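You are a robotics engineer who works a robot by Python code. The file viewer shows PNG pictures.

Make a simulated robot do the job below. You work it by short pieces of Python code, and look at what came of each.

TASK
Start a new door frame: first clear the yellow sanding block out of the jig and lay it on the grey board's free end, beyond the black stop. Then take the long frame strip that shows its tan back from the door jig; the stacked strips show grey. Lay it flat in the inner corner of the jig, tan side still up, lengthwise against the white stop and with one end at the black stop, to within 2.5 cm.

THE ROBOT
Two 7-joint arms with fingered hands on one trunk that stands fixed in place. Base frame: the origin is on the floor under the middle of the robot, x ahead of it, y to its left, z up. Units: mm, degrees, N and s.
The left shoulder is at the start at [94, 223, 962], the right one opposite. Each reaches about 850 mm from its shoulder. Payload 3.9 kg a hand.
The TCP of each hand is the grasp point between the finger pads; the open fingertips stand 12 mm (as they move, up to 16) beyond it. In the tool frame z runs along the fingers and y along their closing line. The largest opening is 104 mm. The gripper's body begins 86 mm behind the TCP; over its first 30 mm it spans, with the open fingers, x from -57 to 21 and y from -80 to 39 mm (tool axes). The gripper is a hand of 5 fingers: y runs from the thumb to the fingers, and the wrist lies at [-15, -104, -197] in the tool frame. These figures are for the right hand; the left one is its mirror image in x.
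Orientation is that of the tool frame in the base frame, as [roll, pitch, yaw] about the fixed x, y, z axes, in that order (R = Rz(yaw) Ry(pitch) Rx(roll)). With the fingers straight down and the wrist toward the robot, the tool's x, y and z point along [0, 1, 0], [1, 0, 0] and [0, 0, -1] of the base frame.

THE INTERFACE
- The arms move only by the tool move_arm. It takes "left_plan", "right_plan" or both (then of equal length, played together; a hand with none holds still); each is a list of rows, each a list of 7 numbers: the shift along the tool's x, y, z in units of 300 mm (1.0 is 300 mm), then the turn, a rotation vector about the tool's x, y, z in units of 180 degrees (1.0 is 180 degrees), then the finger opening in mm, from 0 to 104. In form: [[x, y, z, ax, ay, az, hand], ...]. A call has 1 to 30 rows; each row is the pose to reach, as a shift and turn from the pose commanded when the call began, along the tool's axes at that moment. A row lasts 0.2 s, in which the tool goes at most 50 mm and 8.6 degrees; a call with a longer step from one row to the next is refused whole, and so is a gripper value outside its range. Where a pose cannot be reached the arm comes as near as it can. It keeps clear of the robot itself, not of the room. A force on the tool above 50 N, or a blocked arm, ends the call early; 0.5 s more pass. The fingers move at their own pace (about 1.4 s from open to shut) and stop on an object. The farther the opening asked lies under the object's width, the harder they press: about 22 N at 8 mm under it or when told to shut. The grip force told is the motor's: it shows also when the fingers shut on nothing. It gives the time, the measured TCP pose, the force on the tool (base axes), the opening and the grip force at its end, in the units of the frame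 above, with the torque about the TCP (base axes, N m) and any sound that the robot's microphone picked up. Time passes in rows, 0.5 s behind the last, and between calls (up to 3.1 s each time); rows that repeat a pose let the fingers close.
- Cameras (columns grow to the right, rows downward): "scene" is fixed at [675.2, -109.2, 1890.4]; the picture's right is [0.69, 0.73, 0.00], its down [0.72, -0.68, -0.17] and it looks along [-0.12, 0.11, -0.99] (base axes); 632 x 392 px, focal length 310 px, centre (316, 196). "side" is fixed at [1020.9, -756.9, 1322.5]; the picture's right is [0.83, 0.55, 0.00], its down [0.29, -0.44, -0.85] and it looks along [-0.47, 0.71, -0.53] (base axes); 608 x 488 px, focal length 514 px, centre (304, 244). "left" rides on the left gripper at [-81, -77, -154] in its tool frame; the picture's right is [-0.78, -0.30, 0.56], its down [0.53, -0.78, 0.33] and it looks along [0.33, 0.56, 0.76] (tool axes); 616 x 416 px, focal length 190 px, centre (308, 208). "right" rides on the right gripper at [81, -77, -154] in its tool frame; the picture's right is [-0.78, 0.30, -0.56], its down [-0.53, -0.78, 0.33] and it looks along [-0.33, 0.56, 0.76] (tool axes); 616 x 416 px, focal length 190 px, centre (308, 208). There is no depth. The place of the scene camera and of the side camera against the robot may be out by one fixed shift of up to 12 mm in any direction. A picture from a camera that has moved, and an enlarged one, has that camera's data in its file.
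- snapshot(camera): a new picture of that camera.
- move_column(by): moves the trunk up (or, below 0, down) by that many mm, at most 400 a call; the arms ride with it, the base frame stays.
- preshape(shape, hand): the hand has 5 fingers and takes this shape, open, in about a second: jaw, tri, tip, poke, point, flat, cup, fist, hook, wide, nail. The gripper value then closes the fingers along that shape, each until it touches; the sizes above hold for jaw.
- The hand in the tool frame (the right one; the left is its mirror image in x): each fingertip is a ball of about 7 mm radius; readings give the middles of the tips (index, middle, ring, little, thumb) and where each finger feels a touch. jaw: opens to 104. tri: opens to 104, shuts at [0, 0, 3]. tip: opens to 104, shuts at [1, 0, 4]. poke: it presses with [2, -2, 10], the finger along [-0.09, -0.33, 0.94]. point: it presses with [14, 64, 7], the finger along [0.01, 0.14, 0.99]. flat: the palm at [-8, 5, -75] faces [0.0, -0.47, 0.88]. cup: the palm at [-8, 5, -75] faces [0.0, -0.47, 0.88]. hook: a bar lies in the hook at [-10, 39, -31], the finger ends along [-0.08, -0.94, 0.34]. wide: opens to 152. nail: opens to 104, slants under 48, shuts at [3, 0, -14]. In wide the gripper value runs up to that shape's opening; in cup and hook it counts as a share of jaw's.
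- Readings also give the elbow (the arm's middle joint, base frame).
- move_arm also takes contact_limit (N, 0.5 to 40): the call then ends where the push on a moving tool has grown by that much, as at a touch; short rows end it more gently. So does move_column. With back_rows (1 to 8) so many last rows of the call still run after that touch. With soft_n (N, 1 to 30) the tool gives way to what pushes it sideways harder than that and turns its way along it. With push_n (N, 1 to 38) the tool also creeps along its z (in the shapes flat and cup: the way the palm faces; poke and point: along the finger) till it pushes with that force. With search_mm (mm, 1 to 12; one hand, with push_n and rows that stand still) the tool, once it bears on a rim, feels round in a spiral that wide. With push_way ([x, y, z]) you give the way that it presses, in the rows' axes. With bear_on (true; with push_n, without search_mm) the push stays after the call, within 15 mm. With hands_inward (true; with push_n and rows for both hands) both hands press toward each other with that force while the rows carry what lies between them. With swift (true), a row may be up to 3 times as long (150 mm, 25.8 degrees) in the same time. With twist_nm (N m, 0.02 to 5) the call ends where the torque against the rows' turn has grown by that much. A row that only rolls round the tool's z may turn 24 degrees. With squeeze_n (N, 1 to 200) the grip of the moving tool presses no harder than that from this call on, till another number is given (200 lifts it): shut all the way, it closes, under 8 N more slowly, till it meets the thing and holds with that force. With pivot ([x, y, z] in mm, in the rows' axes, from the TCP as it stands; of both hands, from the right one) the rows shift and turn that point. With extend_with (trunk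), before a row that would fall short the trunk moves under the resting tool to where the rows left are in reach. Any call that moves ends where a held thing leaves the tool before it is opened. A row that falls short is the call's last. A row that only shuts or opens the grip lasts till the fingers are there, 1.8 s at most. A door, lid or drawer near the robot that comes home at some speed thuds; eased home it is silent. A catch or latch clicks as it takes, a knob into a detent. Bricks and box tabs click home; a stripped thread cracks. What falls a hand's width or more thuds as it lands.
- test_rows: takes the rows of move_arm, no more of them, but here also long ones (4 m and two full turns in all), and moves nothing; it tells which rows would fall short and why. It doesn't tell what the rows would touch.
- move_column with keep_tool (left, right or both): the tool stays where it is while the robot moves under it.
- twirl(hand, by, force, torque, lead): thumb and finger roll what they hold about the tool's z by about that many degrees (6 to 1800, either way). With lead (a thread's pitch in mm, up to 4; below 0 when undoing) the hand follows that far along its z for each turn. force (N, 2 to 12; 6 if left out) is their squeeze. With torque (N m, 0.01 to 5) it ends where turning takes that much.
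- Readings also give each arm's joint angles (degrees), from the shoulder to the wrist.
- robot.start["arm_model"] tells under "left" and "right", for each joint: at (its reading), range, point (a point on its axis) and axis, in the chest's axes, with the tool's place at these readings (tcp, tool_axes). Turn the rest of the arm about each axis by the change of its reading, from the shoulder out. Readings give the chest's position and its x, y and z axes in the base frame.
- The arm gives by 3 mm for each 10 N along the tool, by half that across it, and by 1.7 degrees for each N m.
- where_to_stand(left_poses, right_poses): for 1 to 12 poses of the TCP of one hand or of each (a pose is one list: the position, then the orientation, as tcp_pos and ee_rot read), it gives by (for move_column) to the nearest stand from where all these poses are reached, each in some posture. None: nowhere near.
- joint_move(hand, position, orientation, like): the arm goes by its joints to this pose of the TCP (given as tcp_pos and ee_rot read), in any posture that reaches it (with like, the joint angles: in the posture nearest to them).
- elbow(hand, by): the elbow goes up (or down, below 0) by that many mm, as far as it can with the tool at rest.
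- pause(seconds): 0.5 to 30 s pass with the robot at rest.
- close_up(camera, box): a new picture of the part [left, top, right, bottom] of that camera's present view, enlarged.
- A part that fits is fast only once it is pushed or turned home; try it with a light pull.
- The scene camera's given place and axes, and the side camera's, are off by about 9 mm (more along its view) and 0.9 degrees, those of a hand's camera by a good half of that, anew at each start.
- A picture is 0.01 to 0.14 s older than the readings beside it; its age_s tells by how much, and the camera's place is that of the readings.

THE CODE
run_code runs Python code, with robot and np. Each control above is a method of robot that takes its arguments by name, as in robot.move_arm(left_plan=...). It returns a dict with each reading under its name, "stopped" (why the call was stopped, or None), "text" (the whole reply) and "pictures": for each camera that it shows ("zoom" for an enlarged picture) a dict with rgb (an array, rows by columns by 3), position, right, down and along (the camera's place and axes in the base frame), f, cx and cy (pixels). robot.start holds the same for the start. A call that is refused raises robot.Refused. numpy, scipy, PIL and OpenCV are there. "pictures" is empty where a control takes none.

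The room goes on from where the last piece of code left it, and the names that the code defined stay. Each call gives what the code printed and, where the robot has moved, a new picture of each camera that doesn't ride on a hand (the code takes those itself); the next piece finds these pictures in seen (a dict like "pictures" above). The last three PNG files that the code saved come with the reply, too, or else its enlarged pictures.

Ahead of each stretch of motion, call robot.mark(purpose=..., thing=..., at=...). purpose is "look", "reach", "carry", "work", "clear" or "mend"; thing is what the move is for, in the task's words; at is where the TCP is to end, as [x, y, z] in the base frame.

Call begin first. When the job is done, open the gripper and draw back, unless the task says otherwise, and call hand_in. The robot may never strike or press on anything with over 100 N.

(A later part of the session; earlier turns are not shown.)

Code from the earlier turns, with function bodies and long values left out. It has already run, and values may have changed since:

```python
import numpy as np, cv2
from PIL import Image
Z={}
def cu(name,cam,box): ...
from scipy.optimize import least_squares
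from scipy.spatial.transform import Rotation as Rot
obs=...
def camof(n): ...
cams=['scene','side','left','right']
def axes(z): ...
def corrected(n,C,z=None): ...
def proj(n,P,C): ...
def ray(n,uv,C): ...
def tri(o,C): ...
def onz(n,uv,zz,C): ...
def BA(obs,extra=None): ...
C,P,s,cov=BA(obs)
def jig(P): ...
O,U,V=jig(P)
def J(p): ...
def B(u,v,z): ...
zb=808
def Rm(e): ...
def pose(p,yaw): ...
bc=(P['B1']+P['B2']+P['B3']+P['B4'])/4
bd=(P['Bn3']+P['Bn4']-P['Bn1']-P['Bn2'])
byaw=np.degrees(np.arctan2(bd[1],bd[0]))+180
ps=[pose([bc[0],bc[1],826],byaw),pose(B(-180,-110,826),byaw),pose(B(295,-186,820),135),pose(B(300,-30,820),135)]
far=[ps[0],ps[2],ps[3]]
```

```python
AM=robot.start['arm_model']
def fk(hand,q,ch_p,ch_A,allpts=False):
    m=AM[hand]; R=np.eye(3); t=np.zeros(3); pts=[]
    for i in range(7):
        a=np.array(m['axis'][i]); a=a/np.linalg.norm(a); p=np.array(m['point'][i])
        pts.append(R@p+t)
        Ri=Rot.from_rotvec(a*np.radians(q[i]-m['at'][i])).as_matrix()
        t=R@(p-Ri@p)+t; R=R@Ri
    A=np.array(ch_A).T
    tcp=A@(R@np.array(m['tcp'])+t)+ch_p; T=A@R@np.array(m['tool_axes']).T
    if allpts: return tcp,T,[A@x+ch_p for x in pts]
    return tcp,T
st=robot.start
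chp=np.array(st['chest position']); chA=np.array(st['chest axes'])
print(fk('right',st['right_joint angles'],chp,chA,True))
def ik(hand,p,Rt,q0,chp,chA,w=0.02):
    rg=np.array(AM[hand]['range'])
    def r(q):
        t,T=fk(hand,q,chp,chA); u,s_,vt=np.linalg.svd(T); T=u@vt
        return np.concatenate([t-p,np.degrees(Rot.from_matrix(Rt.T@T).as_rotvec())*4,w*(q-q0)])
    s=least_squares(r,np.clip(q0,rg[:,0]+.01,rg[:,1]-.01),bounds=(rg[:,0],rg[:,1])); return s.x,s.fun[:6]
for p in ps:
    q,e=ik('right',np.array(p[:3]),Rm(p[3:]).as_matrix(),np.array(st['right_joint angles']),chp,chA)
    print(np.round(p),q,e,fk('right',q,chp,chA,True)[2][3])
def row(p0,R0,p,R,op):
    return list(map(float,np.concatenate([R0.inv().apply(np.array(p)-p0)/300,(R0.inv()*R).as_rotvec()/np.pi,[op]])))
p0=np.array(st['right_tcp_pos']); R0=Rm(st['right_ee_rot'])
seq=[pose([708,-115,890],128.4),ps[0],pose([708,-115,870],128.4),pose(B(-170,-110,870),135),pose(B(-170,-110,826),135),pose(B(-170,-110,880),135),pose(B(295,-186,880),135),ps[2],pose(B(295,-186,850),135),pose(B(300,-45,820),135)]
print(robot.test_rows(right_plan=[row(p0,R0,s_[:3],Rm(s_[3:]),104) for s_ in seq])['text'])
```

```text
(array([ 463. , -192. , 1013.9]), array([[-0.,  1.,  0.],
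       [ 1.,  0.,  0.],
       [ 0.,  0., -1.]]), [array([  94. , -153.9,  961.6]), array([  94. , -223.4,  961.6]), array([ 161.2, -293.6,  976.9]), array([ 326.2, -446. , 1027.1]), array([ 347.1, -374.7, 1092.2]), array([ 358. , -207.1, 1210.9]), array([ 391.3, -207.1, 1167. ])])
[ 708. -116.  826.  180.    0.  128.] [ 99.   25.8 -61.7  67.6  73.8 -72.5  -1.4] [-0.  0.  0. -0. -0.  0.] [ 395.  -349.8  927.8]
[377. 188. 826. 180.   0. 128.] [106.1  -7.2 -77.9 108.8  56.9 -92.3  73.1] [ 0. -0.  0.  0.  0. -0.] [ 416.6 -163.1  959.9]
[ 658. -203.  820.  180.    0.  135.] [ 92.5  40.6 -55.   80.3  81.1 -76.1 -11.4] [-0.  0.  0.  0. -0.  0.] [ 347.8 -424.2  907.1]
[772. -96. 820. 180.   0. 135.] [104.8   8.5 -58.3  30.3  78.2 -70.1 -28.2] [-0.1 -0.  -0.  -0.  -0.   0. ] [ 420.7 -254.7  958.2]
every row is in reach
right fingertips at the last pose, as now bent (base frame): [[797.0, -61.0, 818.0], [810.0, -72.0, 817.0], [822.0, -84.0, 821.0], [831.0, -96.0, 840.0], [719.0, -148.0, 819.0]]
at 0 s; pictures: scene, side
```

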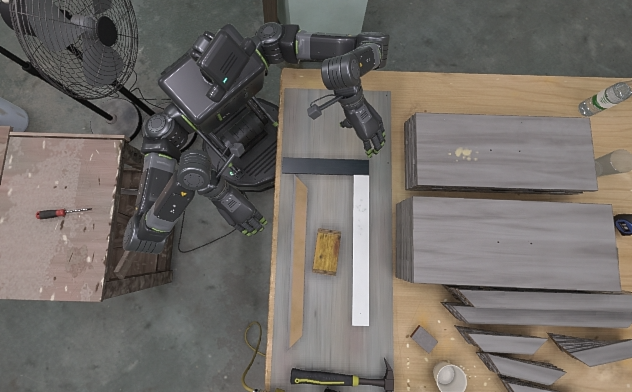

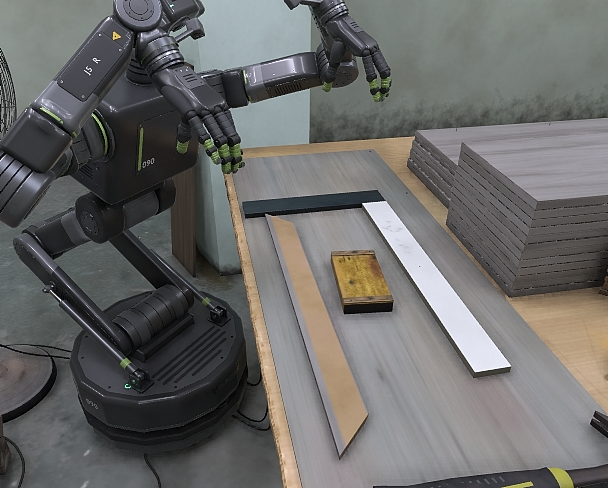

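```python
for v in (-100,-130):
  for zc in (865,900,930,960,1000):
    seq=[pose([708,-115,890],128.4),ps[0],pose([708,-115,zc],128.4)]+[pose(B(u,v,zc),135) for u in (100,0,-50,-100,-140,-170)]
    print(v,zc,robot.test_rows(right_plan=[row(p0,R0,s_[:3],Rm(s_[3:]),104) for s_ in seq])['text'].split('\nright fingertips')[0])
for v in (-45,-25,-10,10,30):
    seq=[pose(B(295,-186,880),135),ps[2],pose(B(295,-186,850),135),pose(B(295,v,820),135),pose(B(295,v,850),135)]
    print(v,robot.test_rows(right_plan=[row(p0,R0,s_[:3],Rm(s_[3:]),104) for s_ in seq])['text'].split('\nright fingertips')[0])
```

```text
-100 865 every row is in reach
-100 900 every row is in reach
-100 930 every row is in reach
-100 960 every row is in reach
-100 1000 every row is in reach
-130 865 every row is in reach
-130 900 every row is in reach
-130 930 every row is in reach
-130 960 every row is in reach
-130 1000 every row is in reach
-45 every row is in reach
-25 every row is in reach
-10 every row is in reach
10 right hand would fall short: row 4, 5 (row 4: the arm is stretched; short by 18.0 mm and 0.0 degrees; the last pose is in reach with the trunk moved by -100.0 mm; with extend_with the robot looks for a place from which the rows are in reach)
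30 right hand would fall short: row 4, 5 (row 4: the arm is stretched; short by 38.0 mm and 0.0 degrees; no clear posture reaches the last pose from here; it does with the tool turned by [0.0, -30.0, 0.0] degrees about the base axes; with extend_with the robot looks for a place from which the rows are in reach)
at 0 s; pictures: scene, side
```

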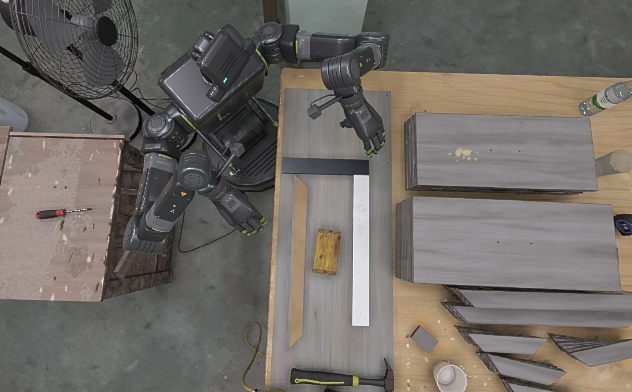

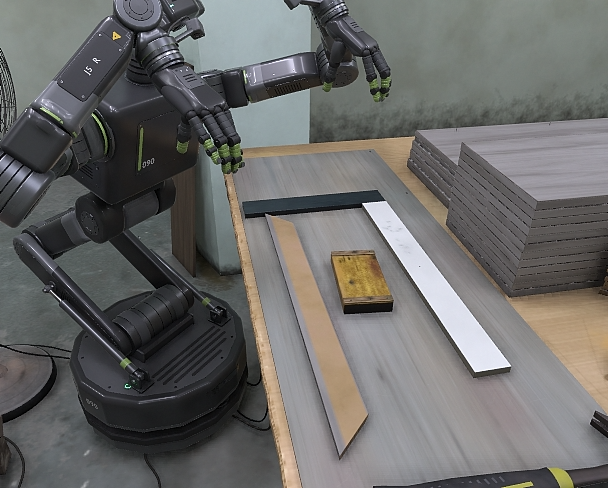

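```python
from scipy.spatial.transform import Slerp
from scipy.interpolate import splprep, splev
cmd={'p':np.array(st['right_tcp_pos']),'R':Rm(st['right_ee_rot']),'op':104.0}
def RY(yaw,tilt=0): return Rm([180,0,yaw])*Rot.from_rotvec([np.radians(tilt),0,0])
def bez(ctrl,n=400):
    from math import comb
    c=np.array(ctrl,float); k=len(c)-1; t=np.linspace(0,1,n)[:,None]
    return sum(comb(k,i)*t**i*(1-t)**(k-i)*c[i] for i in range(k+1))
def plan(ctrl,R1=None,op=None,vmax=42,n=None,rwin=(0,1),owin=(0,1)):
    pts=bez([cmd['p']]+list(ctrl)); R1=R1 if R1 is not None else cmd['R']; op=cmd['op'] if op is None else op
    s=np.r_[0,np.cumsum(np.linalg.norm(np.diff(pts,axis=0),axis=1))]; L=s[-1]
    ang=np.degrees((cmd['R'].inv()*R1).magnitude())
    n=n or int(max(3,np.ceil(1.5*L/vmax),np.ceil(1.5*ang/7.5/(rwin[1]-rwin[0]))))
    sl=Slerp([0,1],Rot.concatenate([cmd['R'],R1])); out=[]
    for i in range(1,n+1):
        t=i/n; f=3*t*t-2*t**3
        p=np.array([np.interp(f*L,s,pts[:,j]) for j in range(3)]) if L>1e-6 else pts[-1]
        fr=np.clip((f-rwin[0])/(rwin[1]-rwin[0]),0,1); fo=np.clip((f-owin[0])/(owin[1]-owin[0]),0,1)
        out.append((p,sl(fr),cmd['op']+(op-cmd['op'])*fo))
    return out
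def rows(pl): return [row(cmd['p'],cmd['R'],p,R,o) for p,R,o in pl]
def show(r):
    for k in r:
        if k in('pictures','text'): continue
        if k.startswith('left_') and k not in('left_tcp_pos','left_ft_force'): continue
        print(k,r[k])
def go(pl,**kw):
    global last
    r=robot.move_arm(right_plan=rows(pl),**kw); last=r
    if r['stopped']:
        cmd['p']=np.array(r['right_tcp_pos']); cmd['R']=Rm(r['right_ee_rot'])
    else: cmd['p'],cmd['R'],cmd['op']=pl[-1]
    show(r); print('jig',J(r['right_tcp_pos'])); return r
def tips(r):
    return np.array(r['right_tcp_pos'])+Rm(r['right_ee_rot']).apply(np.array(r['right_fingertips']))
Rb=RY(byaw)
gp=np.array([bc[0],bc[1],872.])+Rb.apply([4,0,0])
pl=plan([[600,-150,1000],gp+[0,0,70],gp],Rb,100,rwin=(0,0.85))
print(len(pl),robot.test_rows(right_plan=rows(pl))['text'])
robot.mark(purpose='reach',thing='yellow sanding block',at=[float(gp[0]),float(gp[1]),826.])
r1=go(pl)
print([J(t) for t in tips(r1)])
sn=robot.snapshot(camera='right'); Z['R2']=sn['pictures']['right']
Image.fromarray(Z['R2']['rgb']).resize((1232,832),Image.LANCZOS).save('r2.png')
```

```text
12 every row is in reach
right fingertips at the last pose, as now bent (base frame): [[746.0, -71.0, 870.0], [758.0, -84.0, 869.0], [768.0, -97.0, 873.0], [776.0, -110.0, 892.0], [658.0, -149.0, 871.0]]
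stopped None
t 3.8
left_tcp_pos [531.7, 165.5, 1042.4]
left_ft_force [0.1, 0.3, 0.2]
right_tcp_pos [705.1, -112.2, 873.0]
right_ee_rot [-179.8, 0.0, 128.4]
right_ft_force [-1.4, 0.0, 0.1]
right_wrist_torque [-0.01, 0.0, 0.01]
right_opening 96.8
right_grip_force 0.0
right_shape jaw
right_fingertips [[5.7, 55.0, 4.5], [-10.6, 57.7, 4.7], [-26.2, 57.8, 0.2], [-41.8, 51.8, -16.9], [0.3, -56.7, 2.0]]
right_joint angles [107.7, 26.4, -67.5, 67.0, 80.6, -73.9, 0.6]
right_elbow [395.2, -352.3, 968.8]
right joints allow a turn about the tool's z of [120.0, -40.0]
trunk travel left (down, up) [-100.0, 291.0]
chest position [60.5, -0.7, 971.2]
chest axes [[0.9534, -0.0001, -0.3016], [0.0, 1.0, -0.0002], [0.3016, 0.0002, 0.9534]]
jig [264.4 -88.8 873. ]
[array([264.9, -33.5, 868.3]), array([281.4, -32.6, 868.1]), array([296.9, -34.3, 872.6]), array([311.7, -41.9, 889.7]), array([ 257.7, -145.1,  871.2])]
at 4 s; pictures: scene, side, r2.png
```

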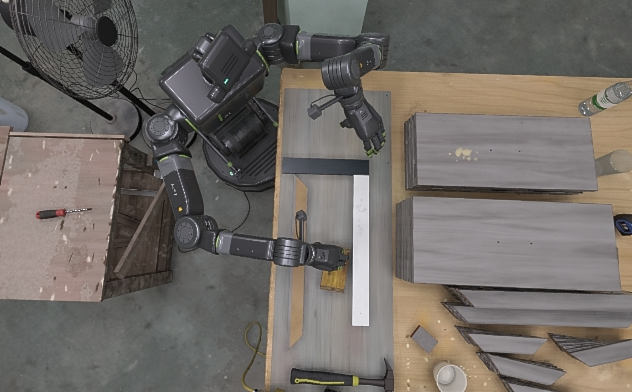

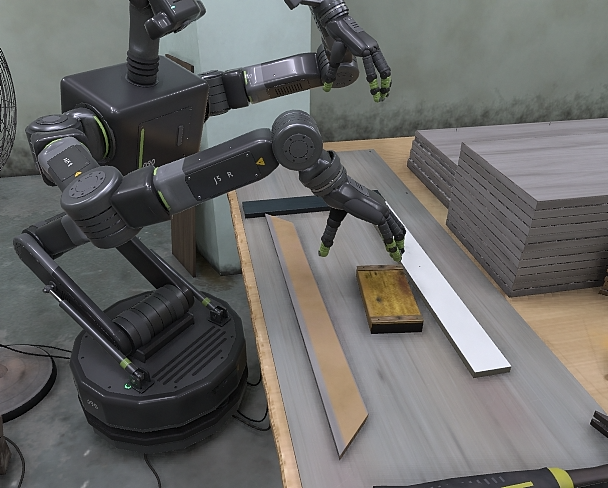

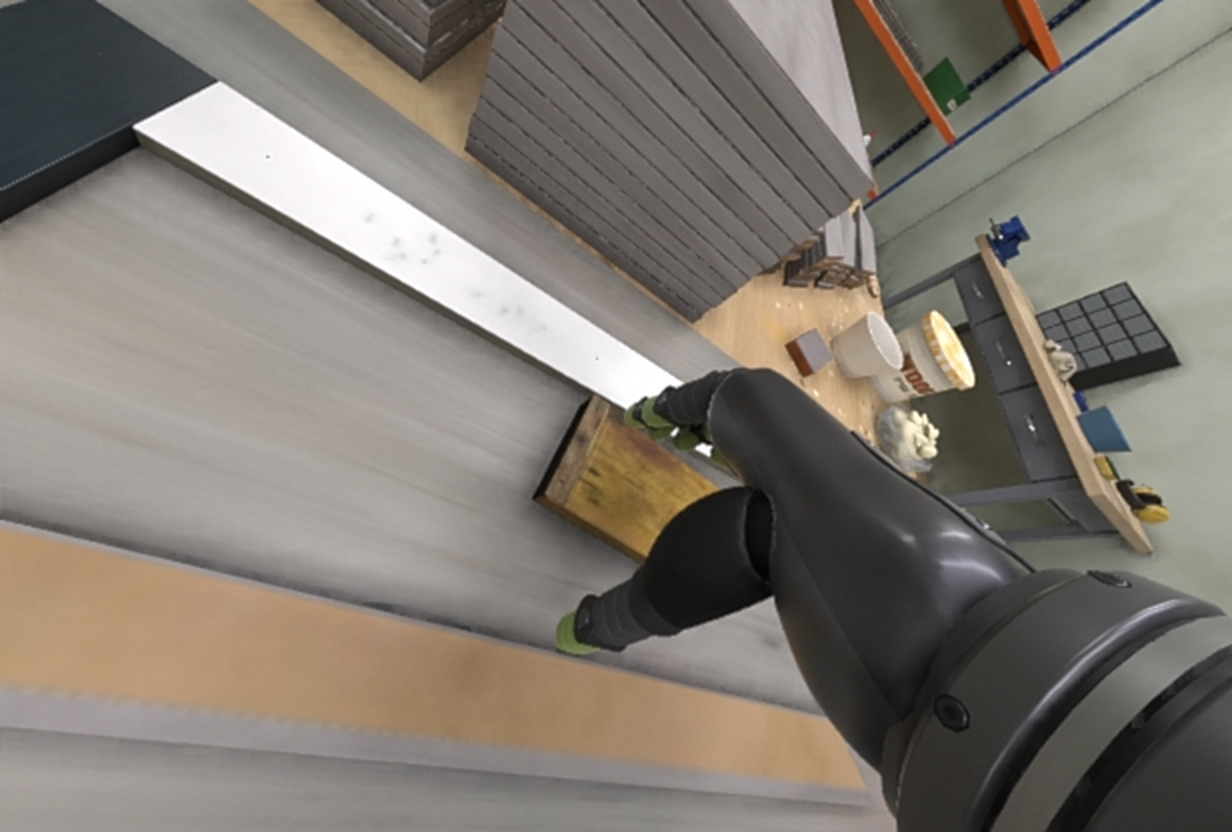

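```python
print(r1['text'])
cu('sc_blk2','scene',[280,235,385,300])
cu('sd_blk2','side',[340,255,441,336])
cu('R2_blk','right',[240,175,394,279])
```

```text
t: 3.8
left_tcp_pos: [531.7, 165.5, 1042.4]
left_ee_rot: [-179.9, -0.1, 90.0]
left_ft_force: [0.1, 0.3, 0.2]
left_wrist_torque: [-0.01, -0.01, 0.0]
left_opening: 103.7
left_grip_force: 0.0
left_shape: jaw
left_fingertips: [[-6.3, 58.0, 3.4], [11.1, 59.2, 3.6], [28.5, 59.5, 0.3], [43.7, 57.1, -18.2], [-0.3, -59.1, 1.8]]
left_joint angles: [121.2, 34.6, -52.5, 100.1, 73.7, -115.7, 55.5]
left_elbow: [357.9, 395.7, 1040.0]
right_tcp_pos: [705.1, -112.2, 873.0]
right_ee_rot: [-179.8, 0.0, 128.4]
right_ft_force: [-1.4, 0.0, 0.1]
right_wrist_torque: [-0.01, 0.0, 0.01]
right_opening: 96.8
right_grip_force: 0.0
right_shape: jaw
right_fingertips: [[5.7, 55.0, 4.5], [-10.6, 57.7, 4.7], [-26.2, 57.8, 0.2], [-41.8, 51.8, -16.9], [0.3, -56.7, 2.0]]
right_joint angles: [107.7, 26.4, -67.5, 67.0, 80.6, -73.9, 0.6]
right_elbow: [395.2, -352.3, 968.8]
right joints allow a turn about the tool's z of: [120.0, -40.0]
trunk travel left (down, up): [-100.0, 291.0]
chest position: [60.5, -0.7, 971.2]
chest axes: [[0.9534, -0.0001, -0.3016], [0.0, 1.0, -0.0002], [0.3016, 0.0002, 0.9534]]
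sc_blk2 1863.6 216.7 -234.4 (392, 632, 3)
sd_blk2 3093.0 -216.7 -66.0 (488, 608, 3)
R2_blk 760.7 272.0 132.0 (416, 616, 3)
at 4 s; pictures: 198_zoom.png, 199_zoom.png, 200_zoom.png
```

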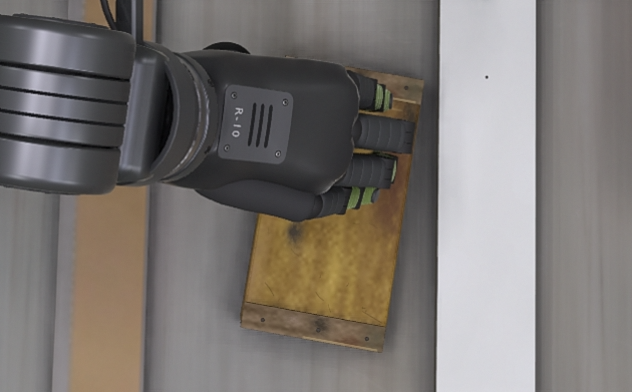

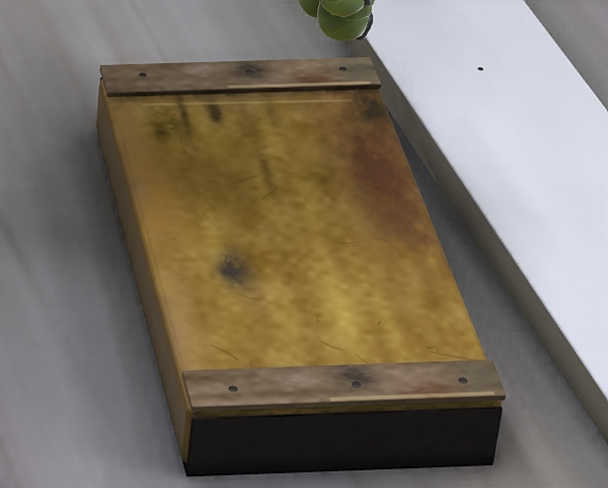

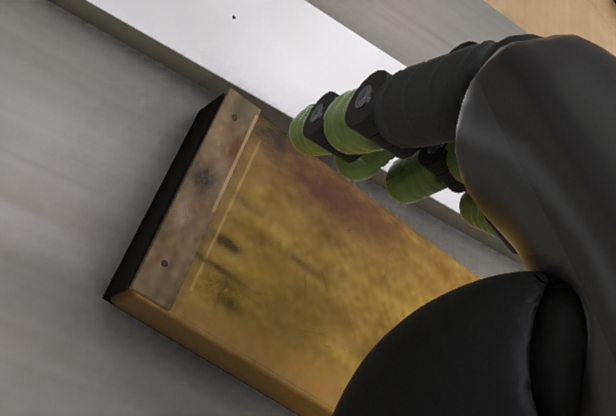

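```python
cu('R2_cor','right',[20,0,174,104])
cu('L2_c','left',[390,10,560,125])
cu('sd_hand','side',[305,190,426,287])
```

```text
R2_cor 760.7 1152.0 832.0 (416, 616, 3)
L2_c 687.9 -296.1 716.2 (416, 616, 3)
sd_hand 2581.8 -5.0 271.6 (488, 608, 3)
at 4 s; pictures: 201_zoom.png, 202_zoom.png, 203_zoom.png
```

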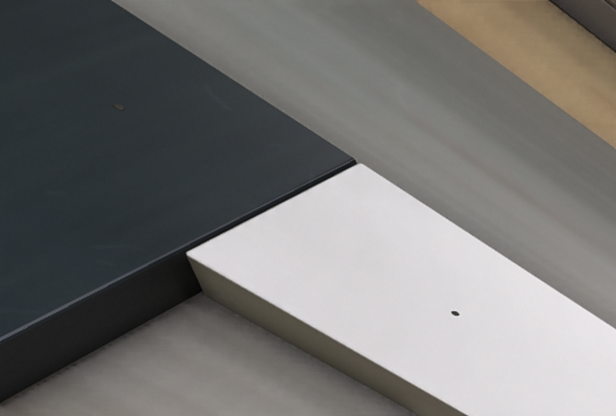

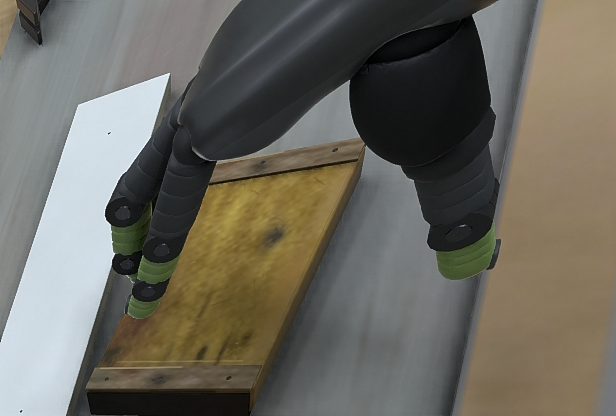

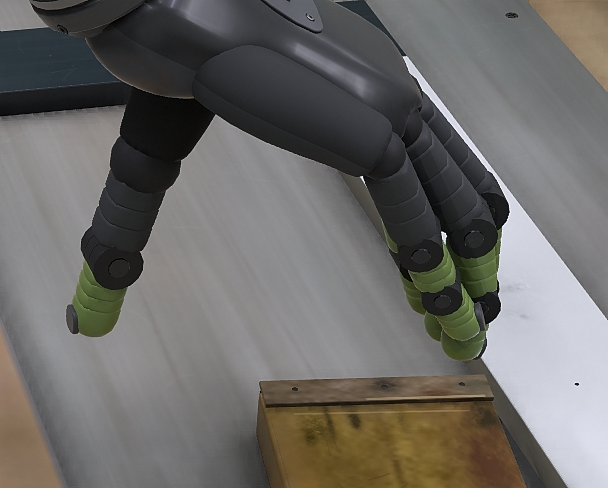

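```python
obs['W1']['R2_cor']=(187,255); obs['K4']['R2_cor']=(360,163); obs['Wn1']['R2_cor']=(455,313); obs['W1b']['R2_cor']=(203,292)
obs['Wn2'].update({'R2_blk':(234,17),'sd_blk2':(480,69),'L2_c':(21,410),'sc_blk2':(487,77)})
obs['Cn1']={'sd_blk2':(143,75),'R2_blk':(165,263),'L2_c':(229,379)}
obs['Cn2']={'sd_blk2':(343,69),'R2_blk':(235,118),'L2_c':(105,377),'sc_blk2':(406,88)}
obs['Cn3']={'sd_blk2':(233,389),'L2_c':(335,149),'sc_blk2':(263,320)}
obs['Cn4']={'sd_blk2':(463,381),'sc_blk2':(366,339)}
obs['C1']={'sd_blk2':(101,66),'R2_blk':(130,287)}
obs['C2']={'sd_blk2':(371,57),'R2_blk':(231,87),'sc_blk2':(423,80)}
obs['C3']={'sd_blk2':(190,408),'sc_blk2':(241,325),'L2_c':(367,136)}
obs['C4']={'sd_blk2':(506,396),'sc_blk2':(382,351)}
obs['S4']['R2']=(871/2,800/2)
C,P,s,cov=BA(obs)
O,U,V=jig(P)
for c in cams: print(c,C[c].round(2))
for i,k in enumerate(P): print(k,P[k],J(P[k]),np.sqrt(np.diag(cov))[24+3*i:27+3*i],[ (n,np.round(proj(n,P[k],C)-np.array(uv),1).tolist()) for n,uv in obs[k].items()])
for t in tips(r1): print(t,proj('sd_hand',t,C),proj('L2_c',t,C),proj('R2_blk',t,C))
bc=(P['Cn1']+P['Cn2']+P['Cn3']+P['Cn4'])/4
bd=(P['Cn3']+P['Cn4']-P['Cn1']-P['Cn2']); byaw=np.degrees(np.arctan2(bd[1],bd[0]))+180
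print(bc,J(bc),byaw)
```

```text
scene [-4.8  5.7 -8.2 -0.8 -0.4  0.3]
side [ -8.2   1.3 -16.3   0.    0.8   0. ]
left [-0.5  2.6  7.9 -0.  -0.3  0.1]
right [ 2.5 -8.1  0.5 -0.1 -0.3 -0.2]
K1 [364.7   2.  814. ] [ -58.5 -256.1  814. ] [1.2 1.2 3.1] [('sc_top', [0.7, 0.3]), ('sd_top', [0.9, -0.1]), ('L_b', [-0.1, 0.2]), ('R_b', [0.2, 1.3])]
K2 [404.3 -38.  813.8] [  -2.2 -256.2  813.8] [1.2 1.2 3.1] [('sc_top', [-0.5, -0.0]), ('sd_top', [0.2, -0.3]), ('L_b', [-0.0, 0.1]), ('R_b', [0.2, -0.1])]
K3 [585.5 220.8 813.9] [-58.1  54.7 813.9] [0.8 0.9 3.1] [('sc_top', [-0.7, -0.9]), ('sd_cor', [0.3, 0.0]), ('L_a', [-0.1, -0.2]), ('R_a', [0.1, 0.0])]
K4 [626.3 179.9 813.8] [ -0.4  54.8 813.8] [0.8 1.  3.1] [('sc_top', [0.2, 0.6]), ('sd_cor', [-0.2, -0.2]), ('L_a', [0.4, -0.4]), ('R_a', [-0.4, 0.1]), ('R2_cor', [0.2, -0.2])]
W1 [587.6 141.  813.7] [  0.    0.  813.7] [0.7 0.9 3.1] [('sc_top', [-0.3, 0.8]), ('sd_cor', [-1.0, 0.5]), ('L_a', [-0.2, 0.4]), ('R_a', [0.3, -0.2]), ('R2_cor', [0.2, -0.9])]
W1b [587.3 141.6 802.8] [ -0.7   0.2 802.8] [0.7 0.9 3.1] [('sd_cor', [0.0, 0.2]), ('R_a', [0.1, -0.3]), ('R2_cor', [-0.1, 0.0])]
Wn1 [633.8 133.  814.2] [ 38.2  27.1 814.2] [0.8 1.  3.1] [('sc_top', [0.2, 0.0]), ('sd_cor', [-0.3, 0.1]), ('L_a', [-0.0, 0.6]), ('R_a', [-0.3, 0.4]), ('R2_cor', [0.5, -0.1])]
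Wn2 [786.9 -20.9 814.1] [255.3  27.3 814.1] [1.4 1.7 3.1] [('sc_blk', [0.1, 0.2]), ('L_c', [-0.7, 0.0]), ('R_c', [-0.6, 0.2]), ('R2_blk', [-0.2, 1.0]), ('sd_blk2', [0.6, -0.3]), ('L2_c', [1.0, 0.2]), ('sc_blk2', [0.0, -0.2])]
Wn3 [ 939.9 -175.4  814.1] [472.8  27.  814.1] [2.2 2.5 3.1] [('sc_bot', [-0.0, -0.3]), ('sd_wend', [-0.2, 0.4]), ('L_c', [-0.8, -0.6]), ('R_c', [-0.4, 0.0])]
W2 [ 947.7 -221.4  813.7] [510.9   0.  813.7] [2.4 2.6 3.1] [('sc_bot', [-0.5, 0.1]), ('sd_wend', [-0.2, -0.1]), ('L_c', [-1.0, -0.2]), ('R_c', [0.7, -0.6])]
W3 [ 986.5 -182.9  814. ] [510.9  54.8 814. ] [2.4 2.7 3.1] [('sc_bot', [-1.0, 0.5]), ('sd_wend', [0.1, -0.1]), ('L_c', [-0.8, -0.1]), ('R_c', [-1.4, 0.3])]
S1 [435.3 -10.4 811.3] [   0.1 -214.7  811.3] [1.1 1.1 3.1] [('sc_top', [0.1, -0.6]), ('sd_top', [-0.2, 0.1]), ('R_b', [0.2, -0.2])]
S2 [507.9 -10.7 811. ] [  51.4 -163.4  811. ] [1.  1.1 3.1] [('sc_top', [0.2, -0.5]), ('sd_top', [-1.3, 0.4]), ('L_b', [-0.2, -1.2]), ('R_b', [-0.3, -0.6])]
S3 [ 857.2 -362.8  811.4] [ 547.4 -163.8  811.4] [2.6 2.9 3.2] [('sc_bot', [0.2, 1.1]), ('sd_bot', [-0.5, -0.0]), ('R_c', [-2.3, -2.9])]
S4 [ 856.4 -434.   810.3] [ 597.3 -214.5  810.3] [2.8 3.1 3.2] [('sc_bot', [0.6, -0.4]), ('sd_bot', [0.0, 0.1]), ('R2', [0.7, 2.6])]
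Bn1 [650.1 -78.6 825.3] [ 199.8 -110.4  825.3] [1.3 1.5 3.1] [('sc_blk', [-0.7, 0.2]), ('sd_blk', [-0.5, 0.0]), ('L_c', [-1.3, 0.1]), ('R_c', [0.2, -0.3])]
Bn2 [696.3 -42.2 825.1] [206.5 -52.  825.1] [1.3 1.5 3.1] [('sc_blk', [-0.8, -0.1]), ('sd_blk', [0.3, 0.0]), ('L_c', [0.2, 0.2]), ('R_c', [-0.0, -0.3])]
Bn3 [ 736.8 -188.   825.1] [ 338.6 -126.   825.1] [1.8 2.  3. ] [('sc_blk', [0.2, -0.1]), ('sd_blk', [-0.3, 0.1]), ('L_c', [-0.3, 0.1]), ('R_c', [0.4, -0.3])]
Bn4 [ 782.8 -151.4  825.2] [345.  -67.6 825.2] [1.8 2.  3.1] [('sc_blk', [0.1, -0.2]), ('sd_blk', [0.3, -0.3]), ('L_c', [-0.1, 0.7]), ('R_c', [2.0, 1.5])]
B1 [637.9 -81.4 825. ] [ 193.1 -121.   825. ] [1.3 1.6 3.1] [('sc_blk', [0.1, 0.0]), ('sd_blk', [-0.1, -0.0])]
B2 [700.3 -31.6 824.9] [201.8 -41.7 824.9] [1.3 1.6 3.1] [('sc_blk', [0.4, 0.2]), ('sd_blk', [-0.2, -0.0])]
B3 [ 730.8 -199.2  824.2] [ 342.3 -138.1  824.2] [1.8 2.1 3.1] [('sc_blk', [-0.5, -0.2]), ('sd_blk', [0.2, 0.0])]
B4 [ 793.6 -149.7  824.6] [351.4 -58.7 824.6] [1.8 2.1 3.1] [('sc_blk', [-0.4, -0.1]), ('sd_blk', [0.2, 0.0])]
Scr [639.8 266.7 802.5] [-52.4 125.6 802.5] [0.9 1.2 3.2] [('sd_cor', [0.1, -0.4]), ('R_a', [-0.1, 0.4]), ('z1', [0.9, 0.4])]
Scr2 [454.3 447.6 804.1] [-311.5  121.5  804.1] [1.9 3.2 3.5] [('sd_cor', [0.2, 0.0]), ('z1', [-0.7, -0.2])]
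Bd2 [452.7 472.5 802.9] [-330.3  137.9  802.9] [2.  3.3 3.5] [('sd_cor', [0.1, 0.0]), ('z1', [-0.3, -0.1])]
Cn1 [711.5 -93.8 824.9] [253.8 -77.6 824.9] [1.4 1.7 3. ] [('sd_blk2', [0.4, 0.1]), ('R2_blk', [-1.0, -0.1]), ('L2_c', [0.1, -1.8])]
Cn2 [758.7 -59.3 825.2] [262.7 -19.7 825.2] [1.4 1.7 3. ] [('sd_blk2', [0.4, -0.1]), ('R2_blk', [0.0, -0.0]), ('L2_c', [2.6, 0.3]), ('sc_blk2', [0.4, -0.2])]
Cn3 [ 794.5 -206.1  824.9] [392.  -97.8 824.9] [1.9 2.2 3. ] [('sd_blk2', [0.4, 0.1]), ('L2_c', [0.6, -0.1]), ('sc_blk2', [0.0, -0.6])]
Cn4 [ 841.7 -171.7  825.2] [400.9 -40.1 825.2] [2.  2.3 3.1] [('sd_blk2', [-0.2, 0.0]), ('sc_blk2', [0.4, 0.2])]
C1 [698.6 -95.8 824.3] [246.2 -88.1 824.3] [1.4 1.7 3. ] [('sd_blk2', [-0.4, 0.1]), ('R2_blk', [0.2, -0.4])]
C2 [762.7 -48.7 825. ] [258.   -9.5 825. ] [1.4 1.7 3. ] [('sd_blk2', [-0.1, -0.3]), ('R2_blk', [-0.1, 0.8]), ('sc_blk2', [1.6, 0.0])]
C3 [ 788.3 -217.3  823.9] [ 395.7 -110.1  823.9] [2.  2.2 3. ] [('sd_blk2', [0.7, -0.2]), ('sc_blk2', [-0.3, 0.2]), ('L2_c', [1.5, 0.8])]
C4 [ 852.5 -169.9  824. ] [407.2 -31.1 824. ] [2.  2.3 3.1] [('sd_blk2', [-0.2, 0.0]), ('sc_blk2', [0.3, 0.1])]
[744.7 -73.6 868.3] [419.7 285.5] [142.5 311.7] [296.2 125. ]
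[756.9 -84.7 868.1] [439.2 311.7] [148.5 285.2] [340.4 147.9]
[766.7 -96.8 872.6] [452.4 325.7] [159.1 251.9] [388.6 170.7]
[ 771.7 -112.7  889.7] [451.6 308. ] [182.9 192.9] [464.1 198.9]
[ 660.5 -147.2  871.2] [ 93.8 301.9] [461.6 265.8] [168.9 552.4]
[ 776.6 -132.7  825. ] [327.3 -58.8 825. ] 126.4494323318629
at 4 s; pictures: none, as the robot has not moved
```

```python
Rb=RY(byaw)
gp=np.array([bc[0],bc[1],850.])+Rb.apply([0,-1.5,0])
pl=plan([gp+[-15,4,22],gp],Rb,93,vmax=25)
print(len(pl),robot.test_rows(right_plan=rows(pl))['text'])
robot.mark(purpose='reach',thing='yellow sanding block',at=[float(gp[0]),float(gp[1]),822.])
r2=go(pl)
print([J(t) for t in tips(r2)])
cu('R3_blk','right',[190,170,400,312])
cu('sd3','side',[340,245,451,334])
cu('L3_c','left',[390,10,560,125])
for k in ('Cn1','Cn2','Cn3','Cn4','Wn2'): print(k,proj('R3_blk',P[k],C),proj('sd3',P[k],C),proj('L3_c',P[k],C))
for t in tips(r2): print(t,proj('R3_blk',t,C),proj('sd3',t,C),proj('L3_c',t,C))
```

```text
5 every row is in reach
right fingertips at the last pose, as now bent (base frame): [[815.0, -96.0, 847.0], [827.0, -108.0, 847.0], [837.0, -121.0, 851.0], [841.0, -136.0, 868.0], [729.0, -167.0, 849.0]]
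stopped None
t 5.4
left_tcp_pos [531.6, 165.6, 1042.5]
left_ft_force [0.4, -0.3, 0.0]
right_tcp_pos [775.0, -134.1, 850.4]
right_ee_rot [-179.9, 0.2, 126.7]
right_ft_force [-0.5, -0.8, 0.1]
right_wrist_torque [0.0, 0.0, -0.01]
right_opening 92.0
right_grip_force 0.0
right_shape jaw
right_fingertips [[5.8, 53.1, 4.5], [-10.5, 53.9, 4.2], [-26.8, 54.7, 0.2], [-41.5, 51.4, -16.6], [0.5, -54.3, 3.1]]
right_joint angles [108.7, 15.3, -65.8, 38.2, 81.1, -70.2, -16.7]
right_elbow [416.6, -292.5, 974.4]
right joints allow a turn about the tool's z of [80.0, -10.0]
trunk travel left (down, up) [-100.0, 291.0]
chest position [60.7, -0.6, 971.1]
chest axes [[0.9534, -0.0001, -0.3018], [0.0, 1.0, -0.0004], [0.3018, 0.0003, 0.9534]]
jig [327.2 -60.9 850.4]
[array([329. ,  -7.5, 845.8]), array([345.2,  -9. , 846.1]), array([361.5, -10.5, 850.2]), array([375.5, -15.8, 867.1]), array([ 319.1, -114.6,  847.4])]
R3_blk 557.1 346.1 111.3 (416, 616, 3)
sd3 2814.4 -197.2 -5.2 (488, 608, 3)
L3_c 687.9 -296.1 716.2 (416, 616, 3)
Cn1 [ 89.1 231.9] [130.4 123.2] [229.3 377.1]
Cn2 [181.7  86.3] [312.5 117.5] [107.7 377.3]
Cn3 [425.8 402.4] [212.3 408.9] [335.6 149. ]
Cn4 [457.2 262.3] [421.1 401.5] [206.9 170.5]
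Wn2 [194.9  -6.2] [437.3 117.4] [ 22.2 410.2]
[814.1 -97.7 845.8] [367.8 116.5] [438.5 179.2] [108.9 256.7]
[ 824.5 -110.3  846.1] [399.9 136.4] [455.8 210.7] [118.9 232.3]
[ 834.9 -122.9  850.2] [436.6 153. ] [475.4 232.7] [128.2 202.3]
[ 841.  -136.6  867.1] [491.6 167.6] [486.1 215.8] [142.6 151.5]
[ 731.2 -166.2  847.4] [278.7 419.9] [ 82.2 197.3] [358.3 215.1]
at 5 s; pictures: scene, side, 206_zoom.png, 207_zoom.png, 208_zoom.png
```

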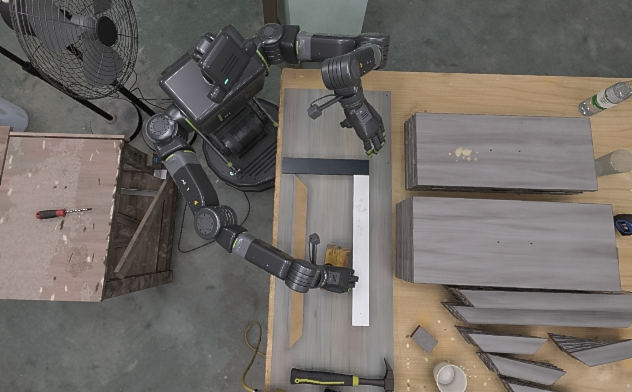

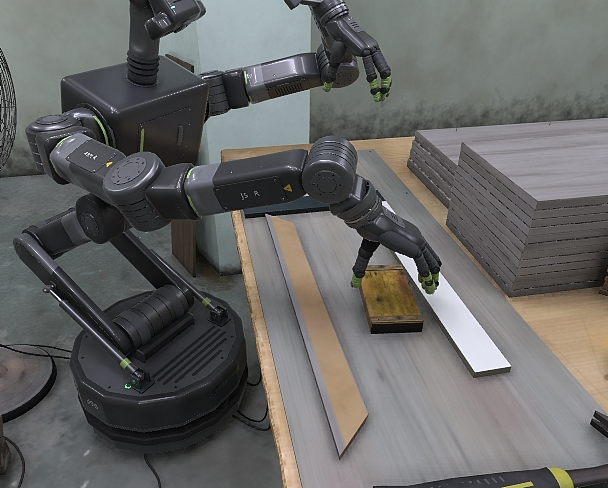

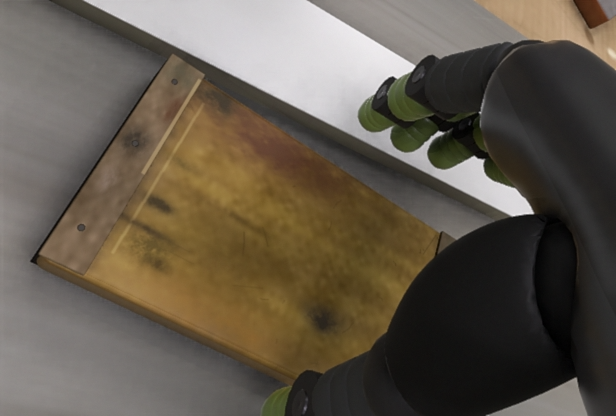

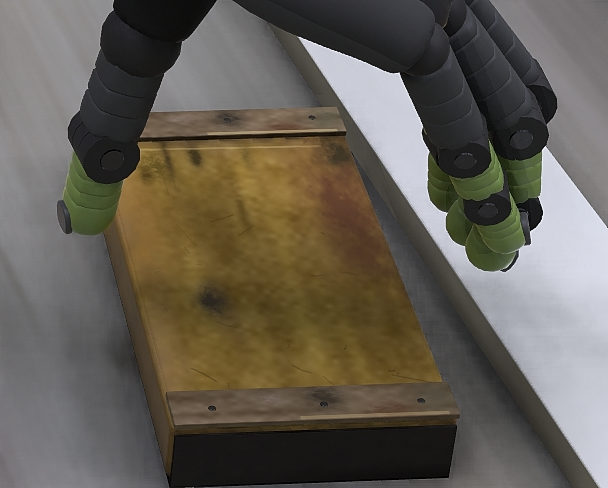

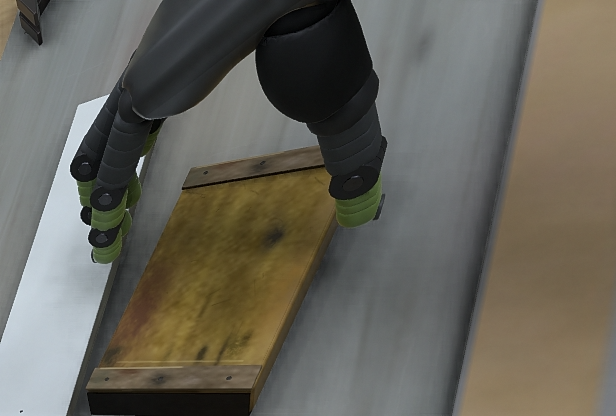

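```python
obs['Cn1']['R3_blk']=(81,228); obs['Cn2']['R3_blk']=(174,82); obs['C2']['R3_blk']=(170,54); obs['C1']['R3_blk']=(39,255)
T2=tips(r2)
known=[('sd3',T2[4],(89,212)),('sd3',T2[2],(489,248)),('L3_c',T2[4],(359,214)),('L3_c',T2[0],(105,252)),('R3_blk',T2[0],(374,116)),('R3_blk',T2[1],(406,136)),('R3_blk',T2[2],(444,153))]
def extra(C,P):
    r=[]
    for n,p,uv in known: r+=list((proj(n,p,C)-np.array(uv))/(2.5 if n.startswith('sd') else 1.5))
    return r
C,P,s,cov=BA(obs,extra)
O,U,V=jig(P)
for c in cams: print(c,C[c].round(2))
print(np.round(extra(C,P),1))
for i,k in enumerate(P):
    if k[0]!='B': print(k,P[k],J(P[k]),np.sqrt(np.diag(cov))[24+3*i:27+3*i],[ (n,np.round(proj(n,P[k],C)-np.array(uv),1).tolist()) for n,uv in obs[k].items() if n[0] in 'RL'])
bc=(P['Cn1']+P['Cn2']+P['Cn3']+P['Cn4'])/4
bd=(P['Cn3']+P['Cn4']-P['Cn1']-P['Cn2']); byaw=np.degrees(np.arctan2(bd[1],bd[0]))+180
print(bc,J(bc),byaw,[J(t) for t in T2])
print('block in tool',Rm(r2['right_ee_rot']).inv().apply(bc-np.array(r2['right_tcp_pos'])))
```

```text
scene [-6.7  4.7  1.4 -0.7 -0.3  0.5]
side [-12.3  -3.3  -5.9  -0.1   1.1   0.2]
left [-0.9  3.3 10.2  0.1 -0.1  0.3]
right [ 0.  -9.2  0.7 -0.3 -0.3 -0.1]
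[ 0.2 -0.9 -0.5 -1.3 -1.1 -2.   1.4  1.2 -0.1  1.3 -0.   1.1 -0.9  0.7]
K1 [365.2   4.  815.5] [ -58.  -254.1  815.5] [0.7 0.6 0.8] [('L_b', [-0.2, 0.1]), ('R_b', [0.1, 0.6])]
K2 [404.5 -35.8 815.3] [  -2.1 -254.1  815.3] [0.7 0.6 0.8] [('L_b', [-0.0, 0.0]), ('R_b', [-0.1, -0.5])]
K3 [585.  220.3 815.3] [-57.9  54.2 815.3] [0.7 0.8 0.9] [('L_a', [-0.5, 0.1]), ('R_a', [0.4, 0.4])]
K4 [625.4 179.4 814.9] [ -0.5  54.3 814.9] [0.6 0.7 0.9] [('L_a', [0.3, -0.4]), ('R_a', [0.3, 0.9]), ('R2_cor', [-0.2, -2.2])]
W1 [587. 141. 815.] [  0.   0. 815.] [0.6 0.7 0.8] [('L_a', [-0.3, 0.2]), ('R_a', [1.1, 0.2]), ('R2_cor', [-0.2, -3.0])]
W1b [586.6 141.7 803.8] [ -0.8   0.2 803.8] [0.6 0.8 1. ] [('R_a', [0.8, 0.5]), ('R2_cor', [-0.3, -1.1])]
Wn1 [632.6 132.8 815.4] [ 37.8  26.8 815.4] [0.6 0.6 0.8] [('L_a', [0.1, 0.4]), ('R_a', [0.2, 1.1]), ('R2_cor', [0.2, -1.5])]
Wn2 [783.4 -20.2 815.6] [252.7  26.8 815.6] [0.5 0.5 0.7] [('L_c', [-0.7, 0.0]), ('R_c', [-1.1, 0.4]), ('R2_blk', [0.1, 0.3]), ('L2_c', [1.1, 0.1])]
Wn3 [ 934.3 -173.7  815.7] [467.9  26.7 815.7] [0.7 0.7 0.8] [('L_c', [-0.9, -0.7]), ('R_c', [-0.8, -0.0])]
W2 [ 941.7 -219.3  815.3] [505.6  -0.  815.3] [0.8 0.7 0.8] [('L_c', [-1.1, -0.2]), ('R_c', [0.2, -0.6])]
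W3 [ 980.5 -181.2  815.5] [505.6  54.3 815.5] [0.8 0.8 0.8] [('L_c', [-1.2, -0.2]), ('R_c', [-1.8, 0.2])]
S1 [435.3  -8.6 812.8] [   0.1 -213.   812.8] [0.7 0.6 0.9] [('R_b', [0.0, -0.6])]
S2 [507.3  -9.1 812.6] [  51.  -162.1  812.6] [0.6 0.6 0.9] [('L_b', [-0.1, -1.3]), ('R_b', [-0.6, -0.8])]
S3 [ 851.3 -358.9  813.1] [ 541.6 -162.4  813.1] [0.9 1.  1.2] [('R_c', [-2.8, -2.6])]
S4 [ 850.1 -429.4  811.8] [ 591.  -212.7  811.8] [0.9 1.  1.2] [('R2', [0.9, 3.3])]
Scr [639.  265.8 803.8] [-52.4 124.6 803.8] [0.8 1.  1.2] [('R_a', [-0.1, 0.9])]
Scr2 [455.8 446.2 804.6] [-309.5  120.7  804.6] [1.7 3.1 1.9] []
Cn1 [707.9 -91.5 826.1] [250.5 -76.9 826.1] [0.6 0.5 0.8] [('R2_blk', [-3.5, -1.3]), ('L2_c', [-0.2, -0.2]), ('R3_blk', [2.1, 4.5])]
Cn2 [755.2 -57.8 826.7] [259.6 -19.7 826.7] [0.5 0.5 0.8] [('R2_blk', [-0.6, -1.2]), ('L2_c', [2.4, 0.9]), ('R3_blk', [4.8, 4.0])]
Cn3 [ 790.  -203.5  826.5] [387.9 -97.  826.5] [0.6 0.6 0.8] [('L2_c', [0.8, -0.1])]
Cn4 [ 836.9 -169.8  826.9] [396.8 -40.  826.9] [0.7 0.8 0.9] []
C1 [695.4 -93.4 825.7] [243.1 -87.2 825.7] [0.6 0.7 0.9] [('R2_blk', [-1.9, -2.0]), ('R3_blk', [1.9, 3.7])]
C2 [759.2 -47.3 826.3] [254.9  -9.4 826.3] [0.5 0.6 0.8] [('R2_blk', [-1.0, -0.5]), ('R3_blk', [6.1, 3.1])]
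C3 [ 783.9 -214.7  825.6] [ 391.5 -109.3  825.6] [0.7 0.7 0.8] [('L2_c', [1.8, 0.8])]
C4 [ 847.7 -167.9  825.7] [403.  -31.  825.7] [0.7 0.8 0.9] []
[ 772.5 -130.6  826.5] [323.7 -58.4 826.5] 126.18893489764126 [array([329.4,  -5.7, 845.8]), array([345.7,  -7.1, 846.1]), array([361.9,  -8.5, 850.2]), array([376. , -13.8, 867.1]), array([ 320. , -112.8,  847.4])]
block in tool [ 4.3  0.1 23.8]
at 5 s; pictures: none, as the robot has not moved
```

```python
gp2=cmd['p']+Rb.apply([1.5,-1.0,0]); gp2[2]=821.5
pl=plan([gp2],Rb,87,n=6,owin=(0,0.7))
robot.mark(purpose='reach',thing='yellow sanding block',at=[float(x) for x in gp2])
r3=go(pl,contact_limit=6)
print([J(t) for t in tips(r3)])
if not r3['stopped']:
    r4=go([(cmd['p'],cmd['R'],68.)],squeeze_n=20)
    print(r4['text']); print([J(t) for t in tips(r4)])
cu('R4_blk','right',[170,150,400,340])
cu('sd4','side',[340,255,451,344])
```

```text
stopped None
t 7.0
left_tcp_pos [531.8, 165.6, 1042.3]
left_ft_force [-0.6, 0.5, -0.1]
right_tcp_pos [773.0, -132.4, 823.5]
right_ee_rot [-179.9, 0.1, 126.7]
right_ft_force [-0.2, 0.6, -0.1]
right_wrist_torque [0.02, -0.01, 0.03]
right_opening 85.9
right_grip_force 0.0
right_shape jaw
right_fingertips [[6.0, 50.6, 3.4], [-11.2, 51.0, 3.6], [-26.7, 51.5, -0.1], [-42.5, 49.1, -15.4], [0.3, -51.0, 3.0]]
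right_joint angles [105.5, 16.6, -65.8, 41.3, 79.9, -68.0, -15.5]
right_elbow [411.6, -296.5, 957.9]
right joints allow a turn about the tool's z of [90.0, -10.0]
trunk travel left (down, up) [-100.0, 291.0]
chest position [60.8, -0.6, 971.1]
chest axes [[0.9533, -0.0001, -0.3019], [0.0, 1.0, -0.0003], [0.3019, 0.0003, 0.9533]]
jig [325.3 -59.3 823.5]
[array([326.3,  -8.4, 820. ]), array([343.4, -10.3, 819.8]), array([358.8, -11.9, 823.6]), array([374.1, -16.4, 838.9]), array([ 318. , -109.8,  820.6])]
stopped None
t 8.4
left_tcp_pos [531.7, 165.6, 1042.3]
left_ft_force [-0.9, -0.2, 0.4]
right_tcp_pos [773.5, -132.6, 822.7]
right_ee_rot [-179.8, 0.1, 126.7]
right_ft_force [-0.2, -0.3, 0.8]
right_mean force [-0.29, -0.27, 0.6]
right_wrist_torque [0.0, 0.05, 0.07]
right_opening 75.6
right_grip_force 20.3
right_shape jaw
right_fingertips [[6.0, 43.3, 4.5], [-10.6, 44.6, 4.4], [-26.5, 44.6, 0.1], [-42.0, 42.3, -13.0], [1.4, -44.7, 2.8]]
right_touch [[5.5, 40.2, 4.0], [-10.5, 40.6, 3.9], [-26.6, 40.4, 0.0], None, [0.9, -40.0, 2.5]]
right_joint angles [105.4, 16.7, -65.8, 41.4, 79.9, -68.1, -15.5]
right_elbow [414.1, -301.1, 960.7]
right joints allow a turn about the tool's z of [90.0, -10.0]
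trunk travel left (down, up) [-100.0, 291.0]
chest position [60.5, -0.6, 971.2]
chest axes [[0.9534, -0.0001, -0.3016], [0.0, 1.0, -0.0003], [0.3016, 0.0003, 0.9534]]
jig [325.8 -59.1 822.7]
t: 8.4
left_tcp_pos: [531.7, 165.6, 1042.3]
left_ee_rot: [-179.9, -0.1, 90.0]
left_ft_force: [-0.9, -0.2, 0.4]
left_mean force: [0.11, 0.11, -0.15]
left_wrist_torque: [-0.02, 0.01, 0.02]
left_opening: 103.7
left_grip_force: 0.1
left_shape: jaw
left_fingertips: [[-6.3, 58.0, 3.4], [11.1, 59.2, 3.6], [28.5, 59.5, 0.3], [43.7, 57.1, -18.2], [-0.3, -59.1, 1.8]]
left_joint angles: [121.2, 34.6, -52.5, 100.1, 73.7, -115.7, 55.5]
left_elbow: [362.2, 396.3, 1037.3]
right_tcp_pos: [773.5, -132.6, 822.7]
right_ee_rot: [-179.8, 0.1, 126.7]
right_ft_force: [-0.2, -0.3, 0.8]
right_mean force: [-0.29, -0.27, 0.6]
right_wrist_torque: [0.0, 0.05, 0.07]
right_opening: 75.6
right_grip_force: 20.3
right_shape: jaw
right_fingertips: [[6.0, 43.3, 4.5], [-10.6, 44.6, 4.4], [-26.5, 44.6, 0.1], [-42.0, 42.3, -13.0], [1.4, -44.7, 2.8]]
right_touch: [[5.5, 40.2, 4.0], [-10.5, 40.6, 3.9], [-26.6, 40.4, 0.0], -, [0.9, -40.0, 2.5]]
right_joint angles: [105.4, 16.7, -65.8, 41.4, 79.9, -68.1, -15.5]
right_elbow: [414.1, -301.1, 960.7]
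right joints allow a turn about the tool's z of: [90.0, -10.0]
trunk travel left (down, up): [-100.0, 291.0]
chest position: [60.5, -0.6, 971.2]
chest axes: [[0.9534, -0.0001, -0.3016], [0.0, 1.0, -0.0003], [0.3016, 0.0003, 0.9534]]
[array([325.8, -15.4, 818. ]), array([342.4, -16.4, 818.2]), array([358.1, -18.5, 822.5]), array([373.2, -22.9, 835.6]), array([ 318.3, -103.2,  820.1])]
R4_blk 416.4 358.4 127.0 (416, 616, 3)
sd4 2814.4 -197.2 -60.0 (488, 608, 3)
at 8 s; pictures: scene, side, 212_zoom.png, 213_zoom.png
```

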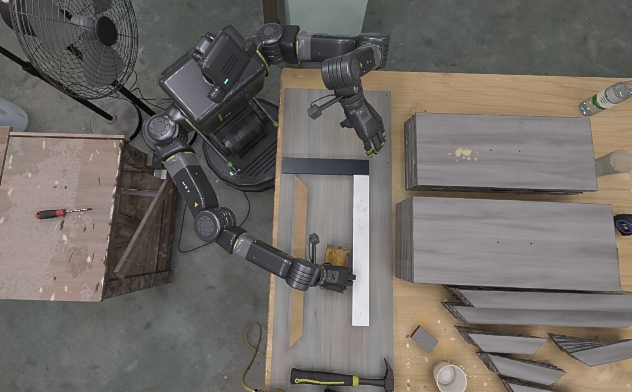

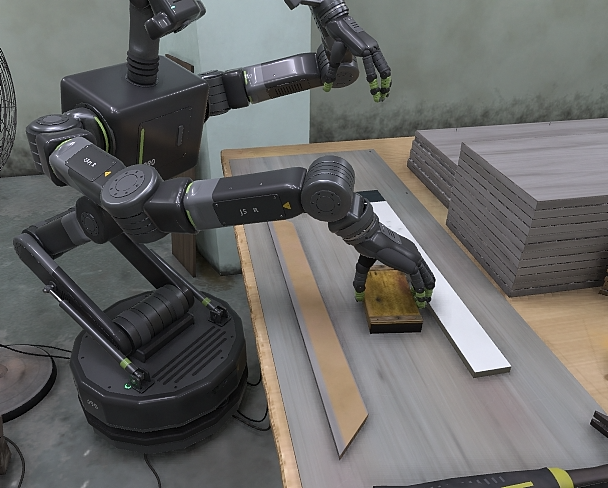

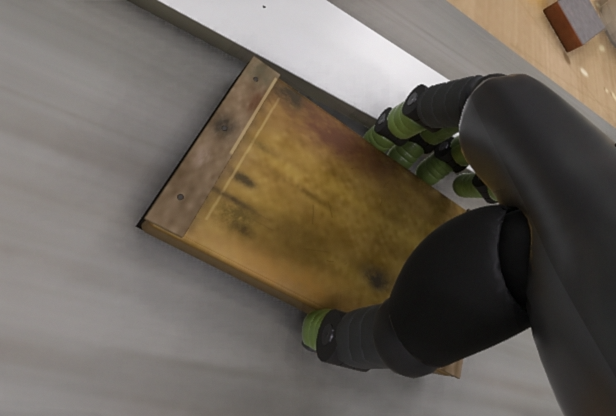

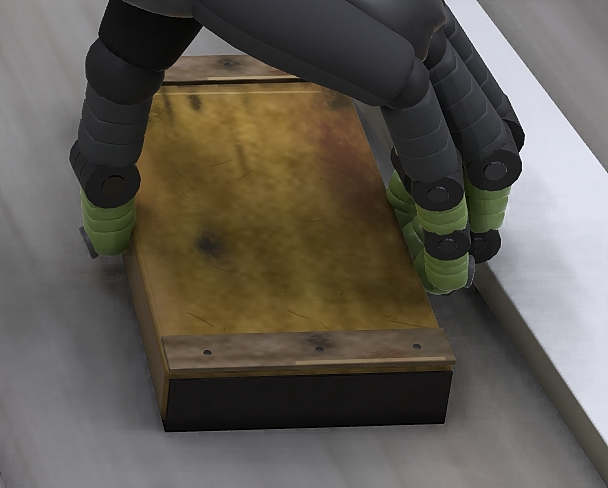

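```python
jyaw=np.degrees(np.arctan2(V[1],V[0]))+90
Rj=RY(jyaw)
j0=J(cmd['p']); print(j0,jyaw)
ud,vd=-175,-104
ctrl=[B(j0[0],j0[1]-2,885),B(250,-90,860),B(-60,-125,850),B(ud,-112,868),B(ud,vd,885),B(ud,vd,828)]
pl=plan(ctrl,Rj,68,rwin=(0.08,0.8),vmax=42)
for p,R,o in pl: print(J(p))
t=robot.test_rows(right_plan=rows(pl))['text']; print(len(pl),t)
```

```text
[326.2 -59.2 821.5] 134.55908972392527
[326.  -59.4 825.5]
[323.5 -60.6 836.5]
[311.3 -64.3 848.9]
[289.3 -69.5 856.1]
[261.2 -75.  859.6]
[228.8 -80.5 861.3]
[193.  -85.9 861.9]
[154.6 -90.9 862. ]
[114.4 -95.6 862. ]
[ 73.4 -99.7 862. ]
[  32.4 -103.2  862.2]
[  -7.9 -106.   862.6]
[ -46.6 -108.   863.3]
[ -82.8 -109.1  864.1]
[-115.7 -109.3  864.7]
[-144.5 -108.4  864.3]
[-167.4 -106.2  859.1]
[-174.6 -104.3  843.4]
[-175. -104.  832.]
[-175. -104.  828.]
20 every row is in reach
right fingertips at the last pose, as now bent (base frame): [[417.0, 228.0, 825.0], [429.0, 217.0, 825.0], [440.0, 206.0, 829.0], [449.0, 193.0, 842.0], [357.0, 162.0, 826.0]]
at 8 s; pictures: scene, side
```

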